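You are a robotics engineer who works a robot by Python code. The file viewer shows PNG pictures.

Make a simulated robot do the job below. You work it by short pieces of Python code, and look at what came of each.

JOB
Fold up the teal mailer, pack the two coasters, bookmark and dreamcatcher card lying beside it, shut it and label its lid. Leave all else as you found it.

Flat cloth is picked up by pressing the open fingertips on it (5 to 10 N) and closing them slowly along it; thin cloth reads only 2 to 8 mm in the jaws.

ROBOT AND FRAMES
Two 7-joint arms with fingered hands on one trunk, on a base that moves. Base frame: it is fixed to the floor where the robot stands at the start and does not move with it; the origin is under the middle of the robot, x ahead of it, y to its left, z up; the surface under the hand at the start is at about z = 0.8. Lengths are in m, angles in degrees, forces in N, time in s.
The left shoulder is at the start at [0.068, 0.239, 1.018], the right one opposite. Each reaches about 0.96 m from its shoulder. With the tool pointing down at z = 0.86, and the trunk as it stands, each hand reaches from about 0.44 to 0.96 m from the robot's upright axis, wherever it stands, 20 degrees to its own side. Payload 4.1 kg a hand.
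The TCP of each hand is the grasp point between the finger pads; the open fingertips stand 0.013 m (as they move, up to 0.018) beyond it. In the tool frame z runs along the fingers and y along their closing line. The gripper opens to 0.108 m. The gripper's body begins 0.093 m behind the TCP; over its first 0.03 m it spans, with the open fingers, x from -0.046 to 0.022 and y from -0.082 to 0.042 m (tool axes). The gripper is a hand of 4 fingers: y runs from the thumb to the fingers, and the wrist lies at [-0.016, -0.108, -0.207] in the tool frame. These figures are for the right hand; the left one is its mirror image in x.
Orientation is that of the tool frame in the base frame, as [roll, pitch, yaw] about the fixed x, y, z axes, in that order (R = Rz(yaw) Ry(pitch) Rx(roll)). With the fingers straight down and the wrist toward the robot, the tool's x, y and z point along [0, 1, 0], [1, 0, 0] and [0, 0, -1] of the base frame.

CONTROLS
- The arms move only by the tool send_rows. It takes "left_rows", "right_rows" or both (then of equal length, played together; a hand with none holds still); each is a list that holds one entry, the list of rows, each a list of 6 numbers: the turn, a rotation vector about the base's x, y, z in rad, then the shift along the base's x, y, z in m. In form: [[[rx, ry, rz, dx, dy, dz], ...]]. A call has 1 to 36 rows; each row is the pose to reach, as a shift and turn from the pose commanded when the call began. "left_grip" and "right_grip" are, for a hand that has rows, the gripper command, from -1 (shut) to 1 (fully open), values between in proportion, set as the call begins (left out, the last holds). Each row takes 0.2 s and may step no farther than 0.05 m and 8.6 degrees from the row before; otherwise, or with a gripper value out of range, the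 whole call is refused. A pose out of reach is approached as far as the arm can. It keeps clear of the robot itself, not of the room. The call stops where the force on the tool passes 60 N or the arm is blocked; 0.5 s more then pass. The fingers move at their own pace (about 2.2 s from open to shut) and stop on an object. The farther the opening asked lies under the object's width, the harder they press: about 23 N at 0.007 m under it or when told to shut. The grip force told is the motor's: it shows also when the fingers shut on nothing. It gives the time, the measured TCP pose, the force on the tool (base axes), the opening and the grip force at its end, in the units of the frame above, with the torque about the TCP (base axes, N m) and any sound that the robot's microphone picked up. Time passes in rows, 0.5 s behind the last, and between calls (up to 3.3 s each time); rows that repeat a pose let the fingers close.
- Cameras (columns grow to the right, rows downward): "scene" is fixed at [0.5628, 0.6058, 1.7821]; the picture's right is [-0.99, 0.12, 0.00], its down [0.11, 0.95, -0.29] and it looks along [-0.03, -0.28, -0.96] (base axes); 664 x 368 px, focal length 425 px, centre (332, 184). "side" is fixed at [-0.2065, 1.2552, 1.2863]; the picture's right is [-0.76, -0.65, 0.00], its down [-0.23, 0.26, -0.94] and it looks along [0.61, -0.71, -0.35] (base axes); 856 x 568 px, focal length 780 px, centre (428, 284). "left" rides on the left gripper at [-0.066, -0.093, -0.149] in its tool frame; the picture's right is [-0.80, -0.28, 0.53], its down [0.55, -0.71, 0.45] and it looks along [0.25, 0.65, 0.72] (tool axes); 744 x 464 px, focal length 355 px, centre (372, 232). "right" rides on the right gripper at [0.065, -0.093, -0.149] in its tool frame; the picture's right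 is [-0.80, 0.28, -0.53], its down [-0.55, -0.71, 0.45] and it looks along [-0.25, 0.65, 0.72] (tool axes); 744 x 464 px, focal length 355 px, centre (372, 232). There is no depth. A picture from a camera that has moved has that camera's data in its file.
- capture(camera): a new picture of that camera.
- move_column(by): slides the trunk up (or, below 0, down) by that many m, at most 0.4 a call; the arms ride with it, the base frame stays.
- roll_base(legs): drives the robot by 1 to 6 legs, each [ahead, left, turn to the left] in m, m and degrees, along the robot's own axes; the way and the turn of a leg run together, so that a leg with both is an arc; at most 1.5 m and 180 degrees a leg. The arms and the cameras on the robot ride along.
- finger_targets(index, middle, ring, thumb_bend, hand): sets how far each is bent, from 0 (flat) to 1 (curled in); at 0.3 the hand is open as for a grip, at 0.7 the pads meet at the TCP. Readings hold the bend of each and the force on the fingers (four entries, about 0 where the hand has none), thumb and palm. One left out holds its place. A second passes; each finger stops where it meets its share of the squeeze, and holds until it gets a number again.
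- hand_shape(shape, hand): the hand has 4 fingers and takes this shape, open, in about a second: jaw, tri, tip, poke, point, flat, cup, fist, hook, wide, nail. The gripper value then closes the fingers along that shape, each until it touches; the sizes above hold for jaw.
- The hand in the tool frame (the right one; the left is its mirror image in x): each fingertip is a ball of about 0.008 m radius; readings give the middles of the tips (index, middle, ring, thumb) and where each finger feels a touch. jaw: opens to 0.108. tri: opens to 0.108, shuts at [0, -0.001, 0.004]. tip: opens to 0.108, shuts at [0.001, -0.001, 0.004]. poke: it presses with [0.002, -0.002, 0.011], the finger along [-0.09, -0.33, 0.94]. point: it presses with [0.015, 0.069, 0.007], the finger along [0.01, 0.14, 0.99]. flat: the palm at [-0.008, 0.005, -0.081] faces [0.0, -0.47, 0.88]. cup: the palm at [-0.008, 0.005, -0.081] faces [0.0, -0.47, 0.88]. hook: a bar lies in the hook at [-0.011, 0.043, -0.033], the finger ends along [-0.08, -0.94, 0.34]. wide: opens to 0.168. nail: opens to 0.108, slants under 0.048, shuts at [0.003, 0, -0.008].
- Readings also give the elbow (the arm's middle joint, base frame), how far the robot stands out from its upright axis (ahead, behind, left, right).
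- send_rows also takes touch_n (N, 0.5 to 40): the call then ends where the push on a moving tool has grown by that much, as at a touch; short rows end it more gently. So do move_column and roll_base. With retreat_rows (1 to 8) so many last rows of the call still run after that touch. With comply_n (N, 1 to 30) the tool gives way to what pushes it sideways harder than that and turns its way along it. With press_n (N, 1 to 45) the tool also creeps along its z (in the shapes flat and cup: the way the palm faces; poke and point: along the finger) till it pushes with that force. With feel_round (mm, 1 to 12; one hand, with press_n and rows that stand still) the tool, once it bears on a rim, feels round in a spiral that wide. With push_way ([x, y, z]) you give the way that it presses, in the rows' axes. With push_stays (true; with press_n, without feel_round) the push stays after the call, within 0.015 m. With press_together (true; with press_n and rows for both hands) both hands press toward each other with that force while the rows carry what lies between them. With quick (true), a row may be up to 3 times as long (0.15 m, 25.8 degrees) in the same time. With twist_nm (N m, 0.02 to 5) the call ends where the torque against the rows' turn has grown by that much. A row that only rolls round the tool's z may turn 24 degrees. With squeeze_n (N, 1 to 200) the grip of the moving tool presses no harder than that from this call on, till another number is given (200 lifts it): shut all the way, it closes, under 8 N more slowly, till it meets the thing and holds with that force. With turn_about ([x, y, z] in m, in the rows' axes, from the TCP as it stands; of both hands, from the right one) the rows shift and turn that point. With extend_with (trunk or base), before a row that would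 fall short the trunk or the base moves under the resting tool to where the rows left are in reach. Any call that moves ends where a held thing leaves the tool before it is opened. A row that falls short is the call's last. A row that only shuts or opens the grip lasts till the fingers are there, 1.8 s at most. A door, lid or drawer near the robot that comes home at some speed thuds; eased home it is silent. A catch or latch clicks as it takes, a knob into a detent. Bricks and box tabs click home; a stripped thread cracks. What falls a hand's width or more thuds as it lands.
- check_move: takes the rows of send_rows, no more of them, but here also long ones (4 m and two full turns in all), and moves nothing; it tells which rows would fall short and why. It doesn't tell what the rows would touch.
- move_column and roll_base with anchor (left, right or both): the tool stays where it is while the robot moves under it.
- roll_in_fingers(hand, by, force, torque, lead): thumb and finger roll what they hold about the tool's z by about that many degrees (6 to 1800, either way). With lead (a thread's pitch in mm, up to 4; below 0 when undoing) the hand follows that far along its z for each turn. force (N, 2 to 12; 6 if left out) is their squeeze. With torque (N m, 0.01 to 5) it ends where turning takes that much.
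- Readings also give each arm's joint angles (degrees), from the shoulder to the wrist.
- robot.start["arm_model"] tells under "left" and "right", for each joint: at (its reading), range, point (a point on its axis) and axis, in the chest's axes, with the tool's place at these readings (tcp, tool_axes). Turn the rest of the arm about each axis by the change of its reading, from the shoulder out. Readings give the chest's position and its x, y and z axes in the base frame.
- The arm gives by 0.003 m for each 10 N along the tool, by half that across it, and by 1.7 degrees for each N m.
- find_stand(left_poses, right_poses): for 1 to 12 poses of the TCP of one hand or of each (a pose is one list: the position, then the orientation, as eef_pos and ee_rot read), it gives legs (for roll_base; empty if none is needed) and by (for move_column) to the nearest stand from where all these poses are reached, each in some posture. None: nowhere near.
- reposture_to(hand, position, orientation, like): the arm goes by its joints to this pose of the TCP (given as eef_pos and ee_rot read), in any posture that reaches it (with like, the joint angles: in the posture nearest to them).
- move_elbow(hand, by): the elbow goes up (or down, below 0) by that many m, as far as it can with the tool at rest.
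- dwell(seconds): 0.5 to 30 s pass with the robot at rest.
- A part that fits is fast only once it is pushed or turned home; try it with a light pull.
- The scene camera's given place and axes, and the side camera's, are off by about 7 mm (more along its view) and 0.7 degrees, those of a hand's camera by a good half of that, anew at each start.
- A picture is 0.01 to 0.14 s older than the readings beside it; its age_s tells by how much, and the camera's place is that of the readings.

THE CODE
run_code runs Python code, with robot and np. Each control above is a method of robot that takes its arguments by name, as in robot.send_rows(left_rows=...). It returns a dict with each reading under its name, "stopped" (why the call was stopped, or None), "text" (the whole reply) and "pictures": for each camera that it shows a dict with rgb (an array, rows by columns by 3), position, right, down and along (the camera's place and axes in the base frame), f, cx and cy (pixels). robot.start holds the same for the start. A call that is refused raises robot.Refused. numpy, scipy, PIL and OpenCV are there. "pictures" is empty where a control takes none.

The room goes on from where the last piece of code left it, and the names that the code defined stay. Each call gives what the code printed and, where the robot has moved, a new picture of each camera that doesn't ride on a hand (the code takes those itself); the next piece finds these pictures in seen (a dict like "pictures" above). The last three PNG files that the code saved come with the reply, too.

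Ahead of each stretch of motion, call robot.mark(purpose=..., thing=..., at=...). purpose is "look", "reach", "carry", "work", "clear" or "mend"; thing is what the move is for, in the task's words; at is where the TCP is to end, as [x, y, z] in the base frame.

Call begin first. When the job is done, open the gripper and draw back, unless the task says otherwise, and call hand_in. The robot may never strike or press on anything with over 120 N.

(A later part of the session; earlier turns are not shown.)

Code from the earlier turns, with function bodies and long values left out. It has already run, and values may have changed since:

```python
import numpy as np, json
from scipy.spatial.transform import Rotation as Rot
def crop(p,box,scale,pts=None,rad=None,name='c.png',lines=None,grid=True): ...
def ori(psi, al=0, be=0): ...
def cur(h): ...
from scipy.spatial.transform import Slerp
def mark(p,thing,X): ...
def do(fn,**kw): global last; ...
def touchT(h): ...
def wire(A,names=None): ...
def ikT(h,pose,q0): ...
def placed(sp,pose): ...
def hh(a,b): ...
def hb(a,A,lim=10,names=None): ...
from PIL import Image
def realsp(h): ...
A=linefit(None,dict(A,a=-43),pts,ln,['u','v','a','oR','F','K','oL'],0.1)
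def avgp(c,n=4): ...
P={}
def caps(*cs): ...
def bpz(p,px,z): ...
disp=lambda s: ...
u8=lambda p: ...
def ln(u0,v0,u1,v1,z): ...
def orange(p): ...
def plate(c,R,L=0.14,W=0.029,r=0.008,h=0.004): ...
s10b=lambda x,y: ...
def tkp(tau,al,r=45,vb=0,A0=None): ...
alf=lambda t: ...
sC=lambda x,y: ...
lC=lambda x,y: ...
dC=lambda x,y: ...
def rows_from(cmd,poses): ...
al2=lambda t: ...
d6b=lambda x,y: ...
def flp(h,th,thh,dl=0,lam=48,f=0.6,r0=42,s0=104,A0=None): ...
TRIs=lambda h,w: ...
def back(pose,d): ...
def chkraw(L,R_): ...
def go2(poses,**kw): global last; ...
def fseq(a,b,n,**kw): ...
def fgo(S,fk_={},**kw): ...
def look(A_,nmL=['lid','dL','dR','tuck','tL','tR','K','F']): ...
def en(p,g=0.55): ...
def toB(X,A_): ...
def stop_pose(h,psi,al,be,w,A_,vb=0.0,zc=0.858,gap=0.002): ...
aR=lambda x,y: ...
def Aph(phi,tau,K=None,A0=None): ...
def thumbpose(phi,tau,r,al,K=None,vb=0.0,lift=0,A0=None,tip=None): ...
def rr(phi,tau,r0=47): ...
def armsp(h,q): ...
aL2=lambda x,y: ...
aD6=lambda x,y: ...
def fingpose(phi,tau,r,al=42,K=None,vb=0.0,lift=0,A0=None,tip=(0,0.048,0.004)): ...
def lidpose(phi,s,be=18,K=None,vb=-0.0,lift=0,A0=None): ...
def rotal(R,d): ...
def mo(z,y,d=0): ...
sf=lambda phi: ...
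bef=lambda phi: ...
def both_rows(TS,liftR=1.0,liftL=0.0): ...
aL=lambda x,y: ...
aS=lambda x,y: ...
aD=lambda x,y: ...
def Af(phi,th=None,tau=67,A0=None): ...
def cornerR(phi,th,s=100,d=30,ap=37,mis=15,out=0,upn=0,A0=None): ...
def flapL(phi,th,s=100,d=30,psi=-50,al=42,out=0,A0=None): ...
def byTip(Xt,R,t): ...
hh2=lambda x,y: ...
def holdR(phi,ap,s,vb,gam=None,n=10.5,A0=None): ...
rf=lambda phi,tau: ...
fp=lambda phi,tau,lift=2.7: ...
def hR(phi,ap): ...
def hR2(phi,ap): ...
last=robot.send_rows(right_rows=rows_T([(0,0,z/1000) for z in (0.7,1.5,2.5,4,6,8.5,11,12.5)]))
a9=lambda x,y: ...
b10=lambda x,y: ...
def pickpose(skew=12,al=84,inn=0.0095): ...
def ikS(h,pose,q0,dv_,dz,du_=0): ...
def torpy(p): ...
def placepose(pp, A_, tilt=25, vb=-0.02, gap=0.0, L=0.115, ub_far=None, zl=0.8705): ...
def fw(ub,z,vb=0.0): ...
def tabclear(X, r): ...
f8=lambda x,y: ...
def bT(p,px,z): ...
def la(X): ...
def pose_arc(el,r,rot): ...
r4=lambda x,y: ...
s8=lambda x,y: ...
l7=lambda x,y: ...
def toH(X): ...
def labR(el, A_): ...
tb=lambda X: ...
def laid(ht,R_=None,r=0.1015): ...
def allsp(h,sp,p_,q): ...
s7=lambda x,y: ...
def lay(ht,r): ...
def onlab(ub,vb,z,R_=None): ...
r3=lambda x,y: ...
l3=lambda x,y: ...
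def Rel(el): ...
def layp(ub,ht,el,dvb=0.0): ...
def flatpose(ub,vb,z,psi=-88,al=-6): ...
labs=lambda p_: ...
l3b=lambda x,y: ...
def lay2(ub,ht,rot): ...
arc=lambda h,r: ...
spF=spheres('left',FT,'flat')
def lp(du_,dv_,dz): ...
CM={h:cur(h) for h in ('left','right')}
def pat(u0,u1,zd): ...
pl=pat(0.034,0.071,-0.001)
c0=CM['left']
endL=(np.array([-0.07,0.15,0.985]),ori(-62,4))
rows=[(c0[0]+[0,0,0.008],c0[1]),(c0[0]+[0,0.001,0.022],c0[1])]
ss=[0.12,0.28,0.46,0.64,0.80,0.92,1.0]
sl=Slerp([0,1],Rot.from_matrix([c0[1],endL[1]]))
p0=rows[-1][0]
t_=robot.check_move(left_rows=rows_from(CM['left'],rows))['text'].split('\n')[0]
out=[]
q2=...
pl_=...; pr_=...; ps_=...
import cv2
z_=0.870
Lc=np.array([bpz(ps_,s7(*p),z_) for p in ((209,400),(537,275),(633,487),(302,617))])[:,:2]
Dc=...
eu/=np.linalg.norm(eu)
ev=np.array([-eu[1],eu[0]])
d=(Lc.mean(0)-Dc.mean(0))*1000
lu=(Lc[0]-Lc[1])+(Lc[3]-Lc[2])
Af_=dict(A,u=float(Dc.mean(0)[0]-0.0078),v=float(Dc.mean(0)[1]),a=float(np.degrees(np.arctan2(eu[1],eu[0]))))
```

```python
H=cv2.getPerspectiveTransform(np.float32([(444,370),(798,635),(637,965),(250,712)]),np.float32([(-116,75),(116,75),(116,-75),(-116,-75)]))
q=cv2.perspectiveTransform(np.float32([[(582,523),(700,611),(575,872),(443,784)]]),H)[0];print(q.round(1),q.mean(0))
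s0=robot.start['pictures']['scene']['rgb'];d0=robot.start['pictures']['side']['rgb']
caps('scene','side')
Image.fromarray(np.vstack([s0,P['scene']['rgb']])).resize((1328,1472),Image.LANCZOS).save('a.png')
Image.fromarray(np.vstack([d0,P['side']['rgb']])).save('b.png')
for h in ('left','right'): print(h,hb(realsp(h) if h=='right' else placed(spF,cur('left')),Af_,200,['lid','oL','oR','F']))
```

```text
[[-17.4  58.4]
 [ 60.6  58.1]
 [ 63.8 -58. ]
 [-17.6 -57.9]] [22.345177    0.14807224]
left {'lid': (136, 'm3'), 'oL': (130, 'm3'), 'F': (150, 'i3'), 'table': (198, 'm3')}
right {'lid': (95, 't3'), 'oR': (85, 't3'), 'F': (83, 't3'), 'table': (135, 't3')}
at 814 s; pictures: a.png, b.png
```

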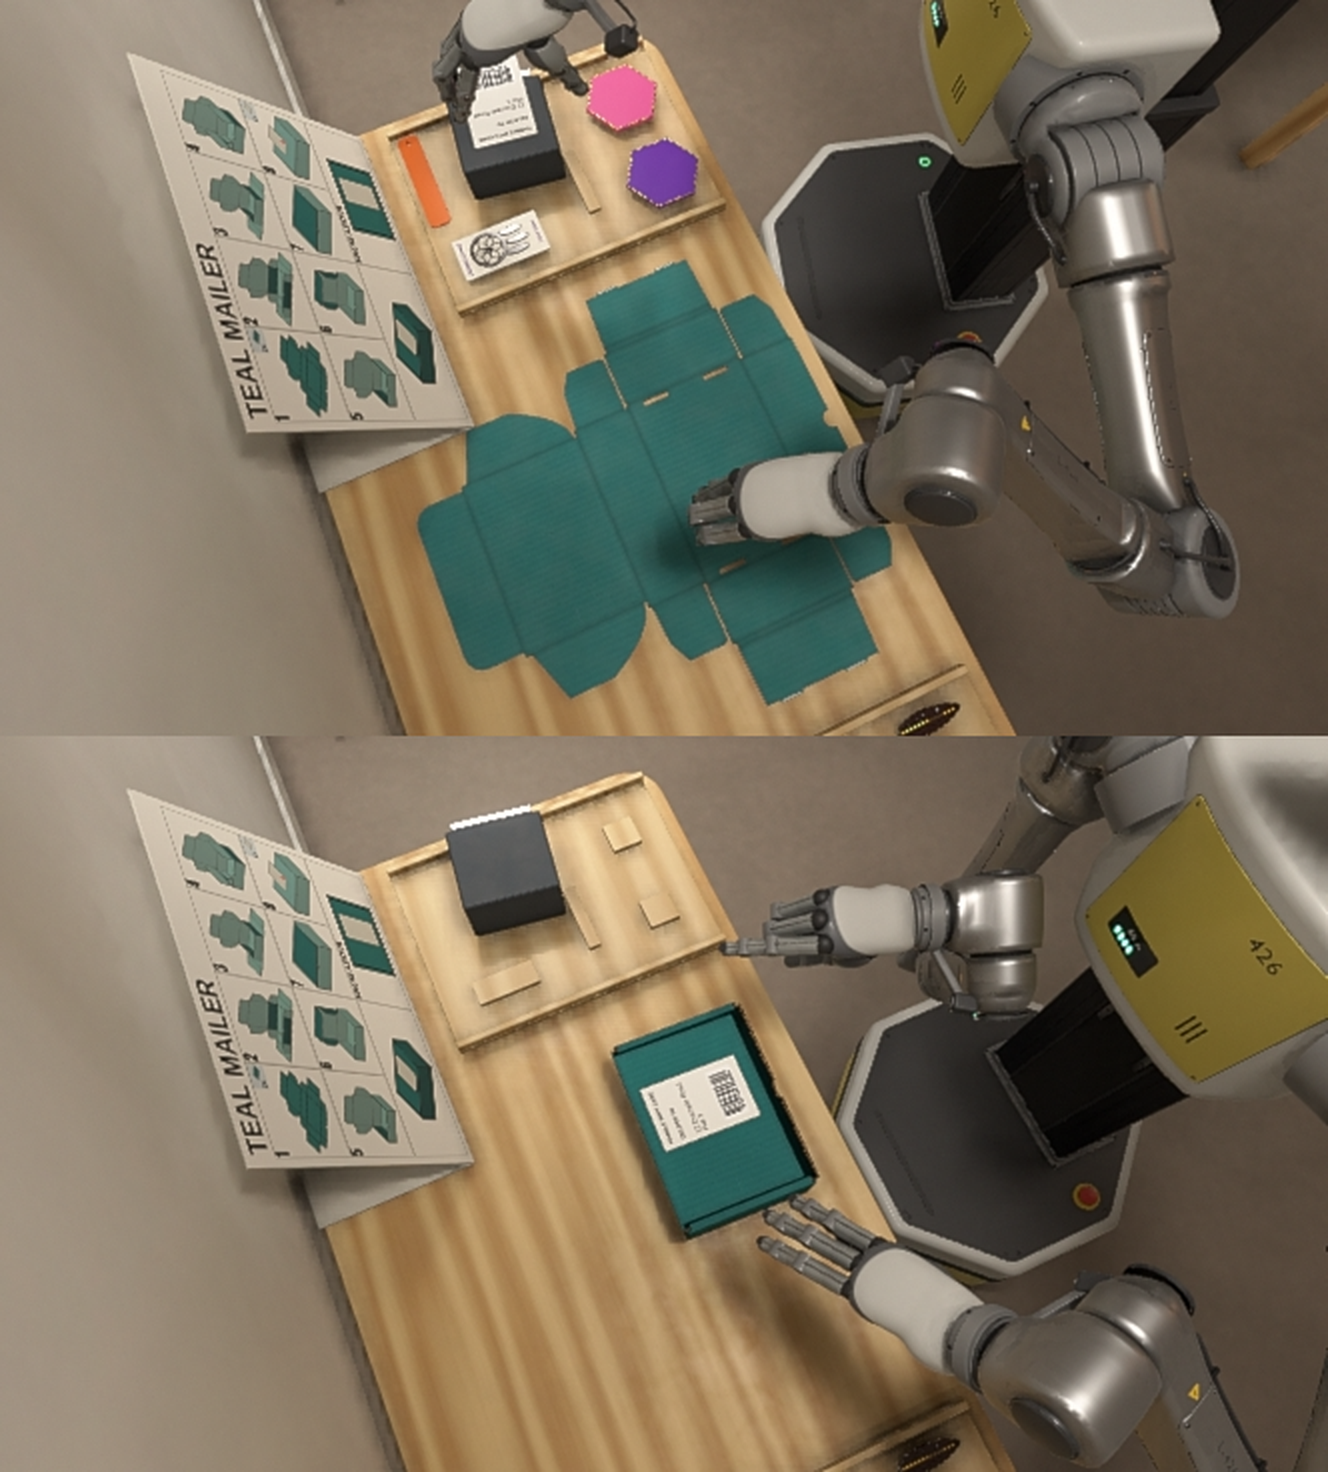

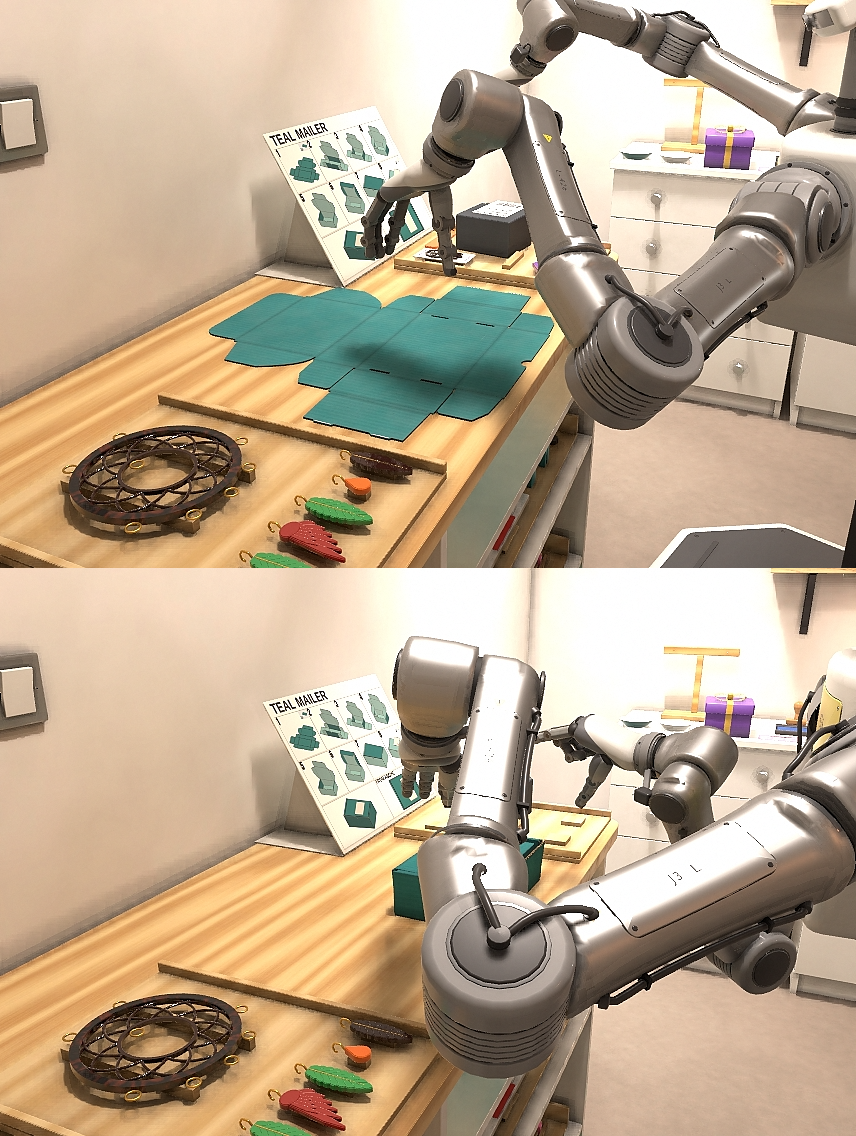

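```python
mark('clear','teal mailer',cur('right')[0]+[0,0,0.15])
do('move_column',by=0.15)
do('hand_shape',shape='jaw',hand='left')
ps2=avgp('scene',6);pl2=avgp('left',3)
crop(ps2,(290,120,430,270),7,name='a.png');crop(en(pl2,0.8),(0,0,744,464),2,name='b.png')
print(np.abs(ps2['rgb'][135:225,305:400]-ps_['rgb'][135:225,305:400]).mean())
```

```text
t 816.9 stopped: None
  left T [ -70.3  151.7 1129.1] rot [178.1, 0.4, 44.9] F [0.6 1.3 0.2] w 0.0 ff [0.0, 0.0, 0.1, 0.1, 0.0, 0.0] q [49.0, 57.7, -25.0, 133.3, 84.1, -80.8, 13.9]
  right T [-119.8 -187.8 1139.4] rot [129.9, 11.0, 87.0] F [-0.  -0.1  0.1] w 0.1004 ff [0.0, 0.0, 0.0, 0.1, 0.1, 0.1] q [10.4, -2.3, -39.8, 144.0, -62.5, -84.4, 15.3]
t 818.0 stopped: None
  left T [ -69.8  151.1 1129.9] rot [178.1, 0.3, 45.0] F [-0.5  0.5  0.2] w 0.1046 ff [0.0, 0.0, 0.0, 0.0, 0.1, 0.0] q [49.1, 57.7, -25.0, 133.4, 84.1, -80.8, 14.0]
  right T [-120.9 -187.3 1139.3] rot [129.9, 11.0, 87.0] F [ 0.7 -0.   0.8] w 0.1004 ff [0.1, 0.1, 0.0, 0.0, 0.0, 0.1] q [10.4, -2.3, -39.8, 144.1, -62.5, -84.4, 15.2]
1.2207602339181287
at 822 s; pictures: scene, side, a.png, b.png
```

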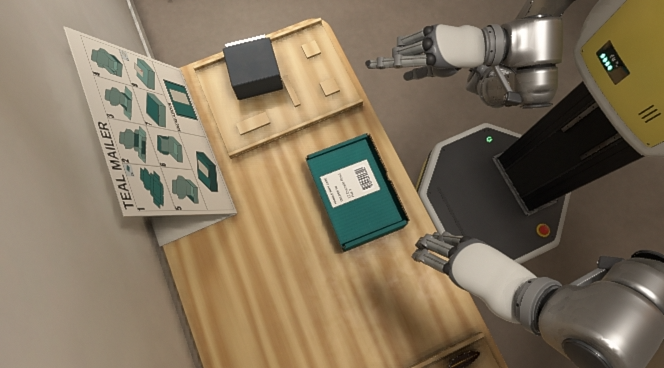

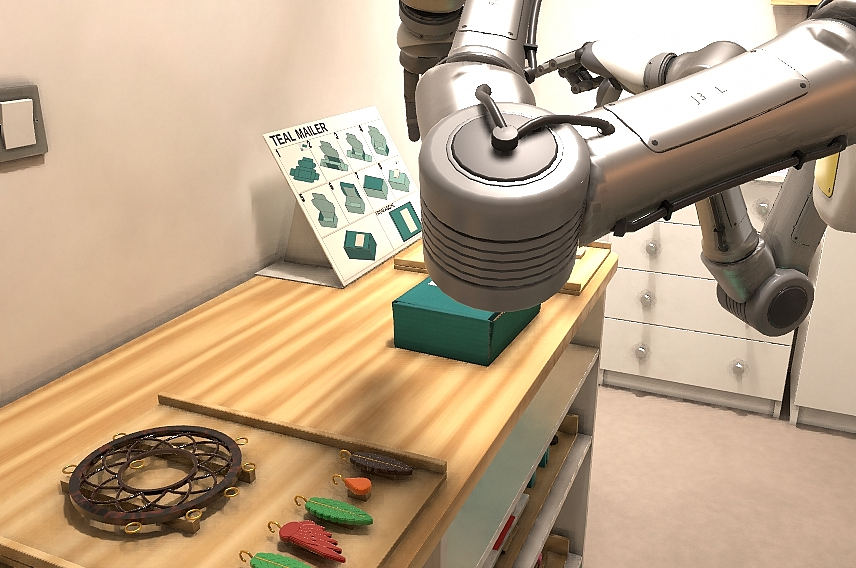

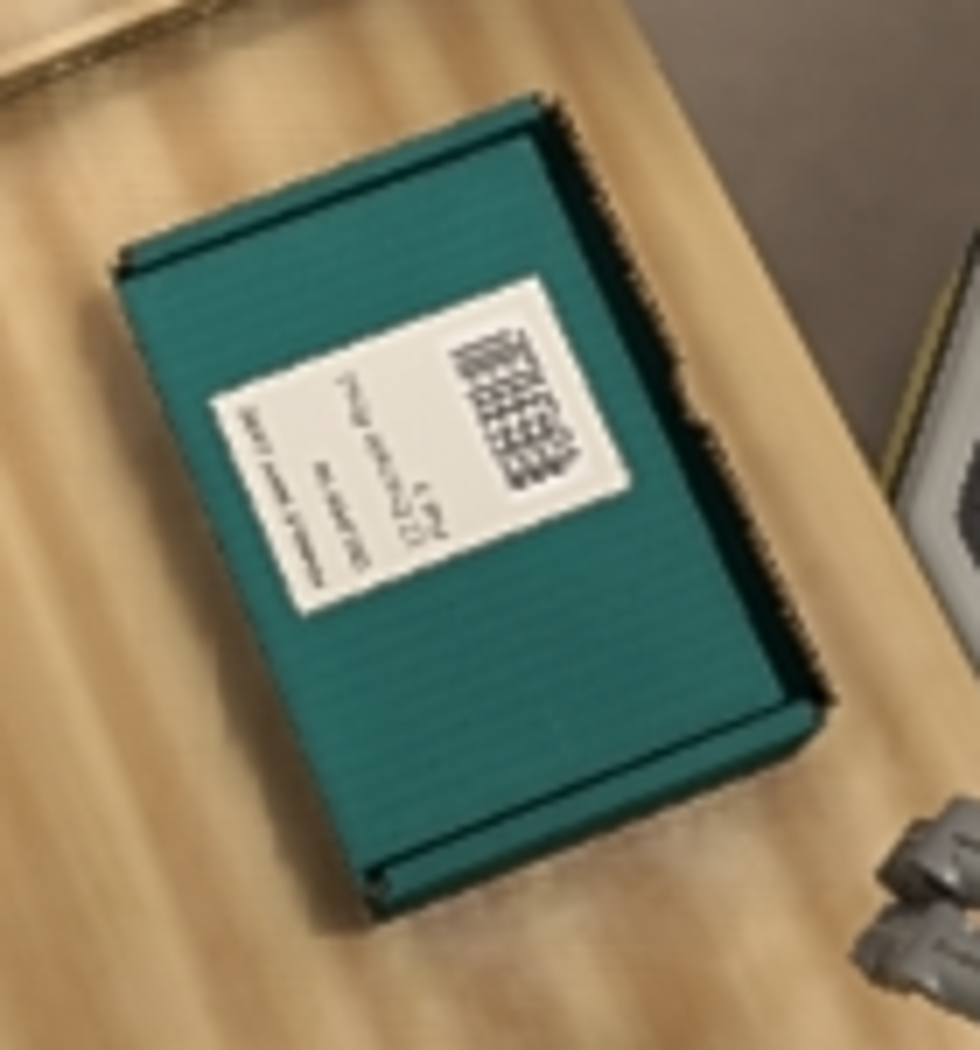

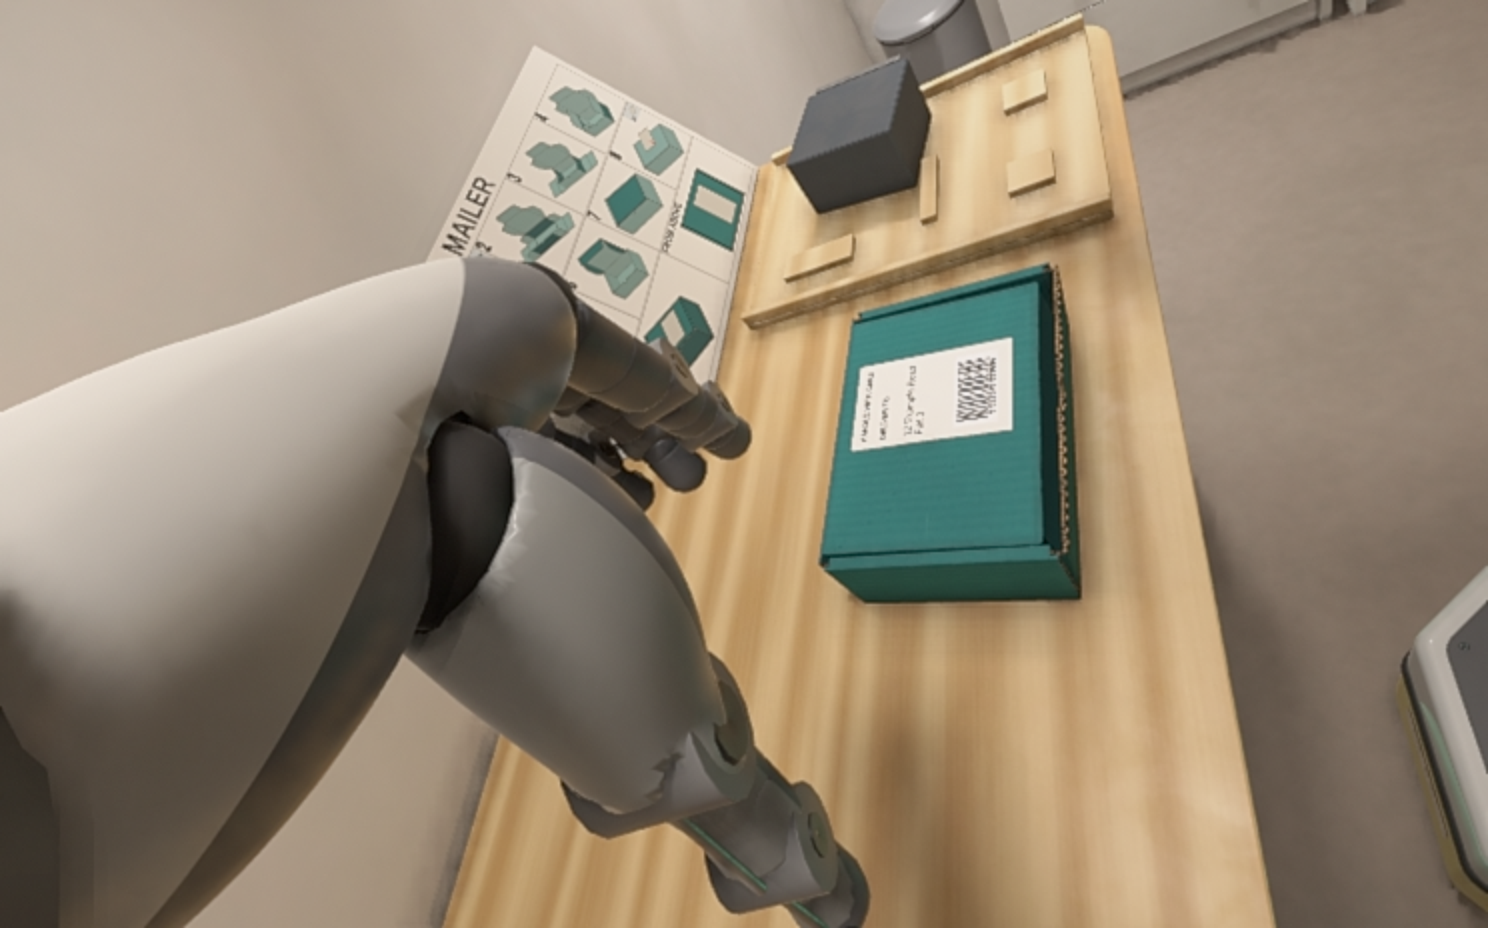

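Request:
hand_in()

```text
Handed in.
```

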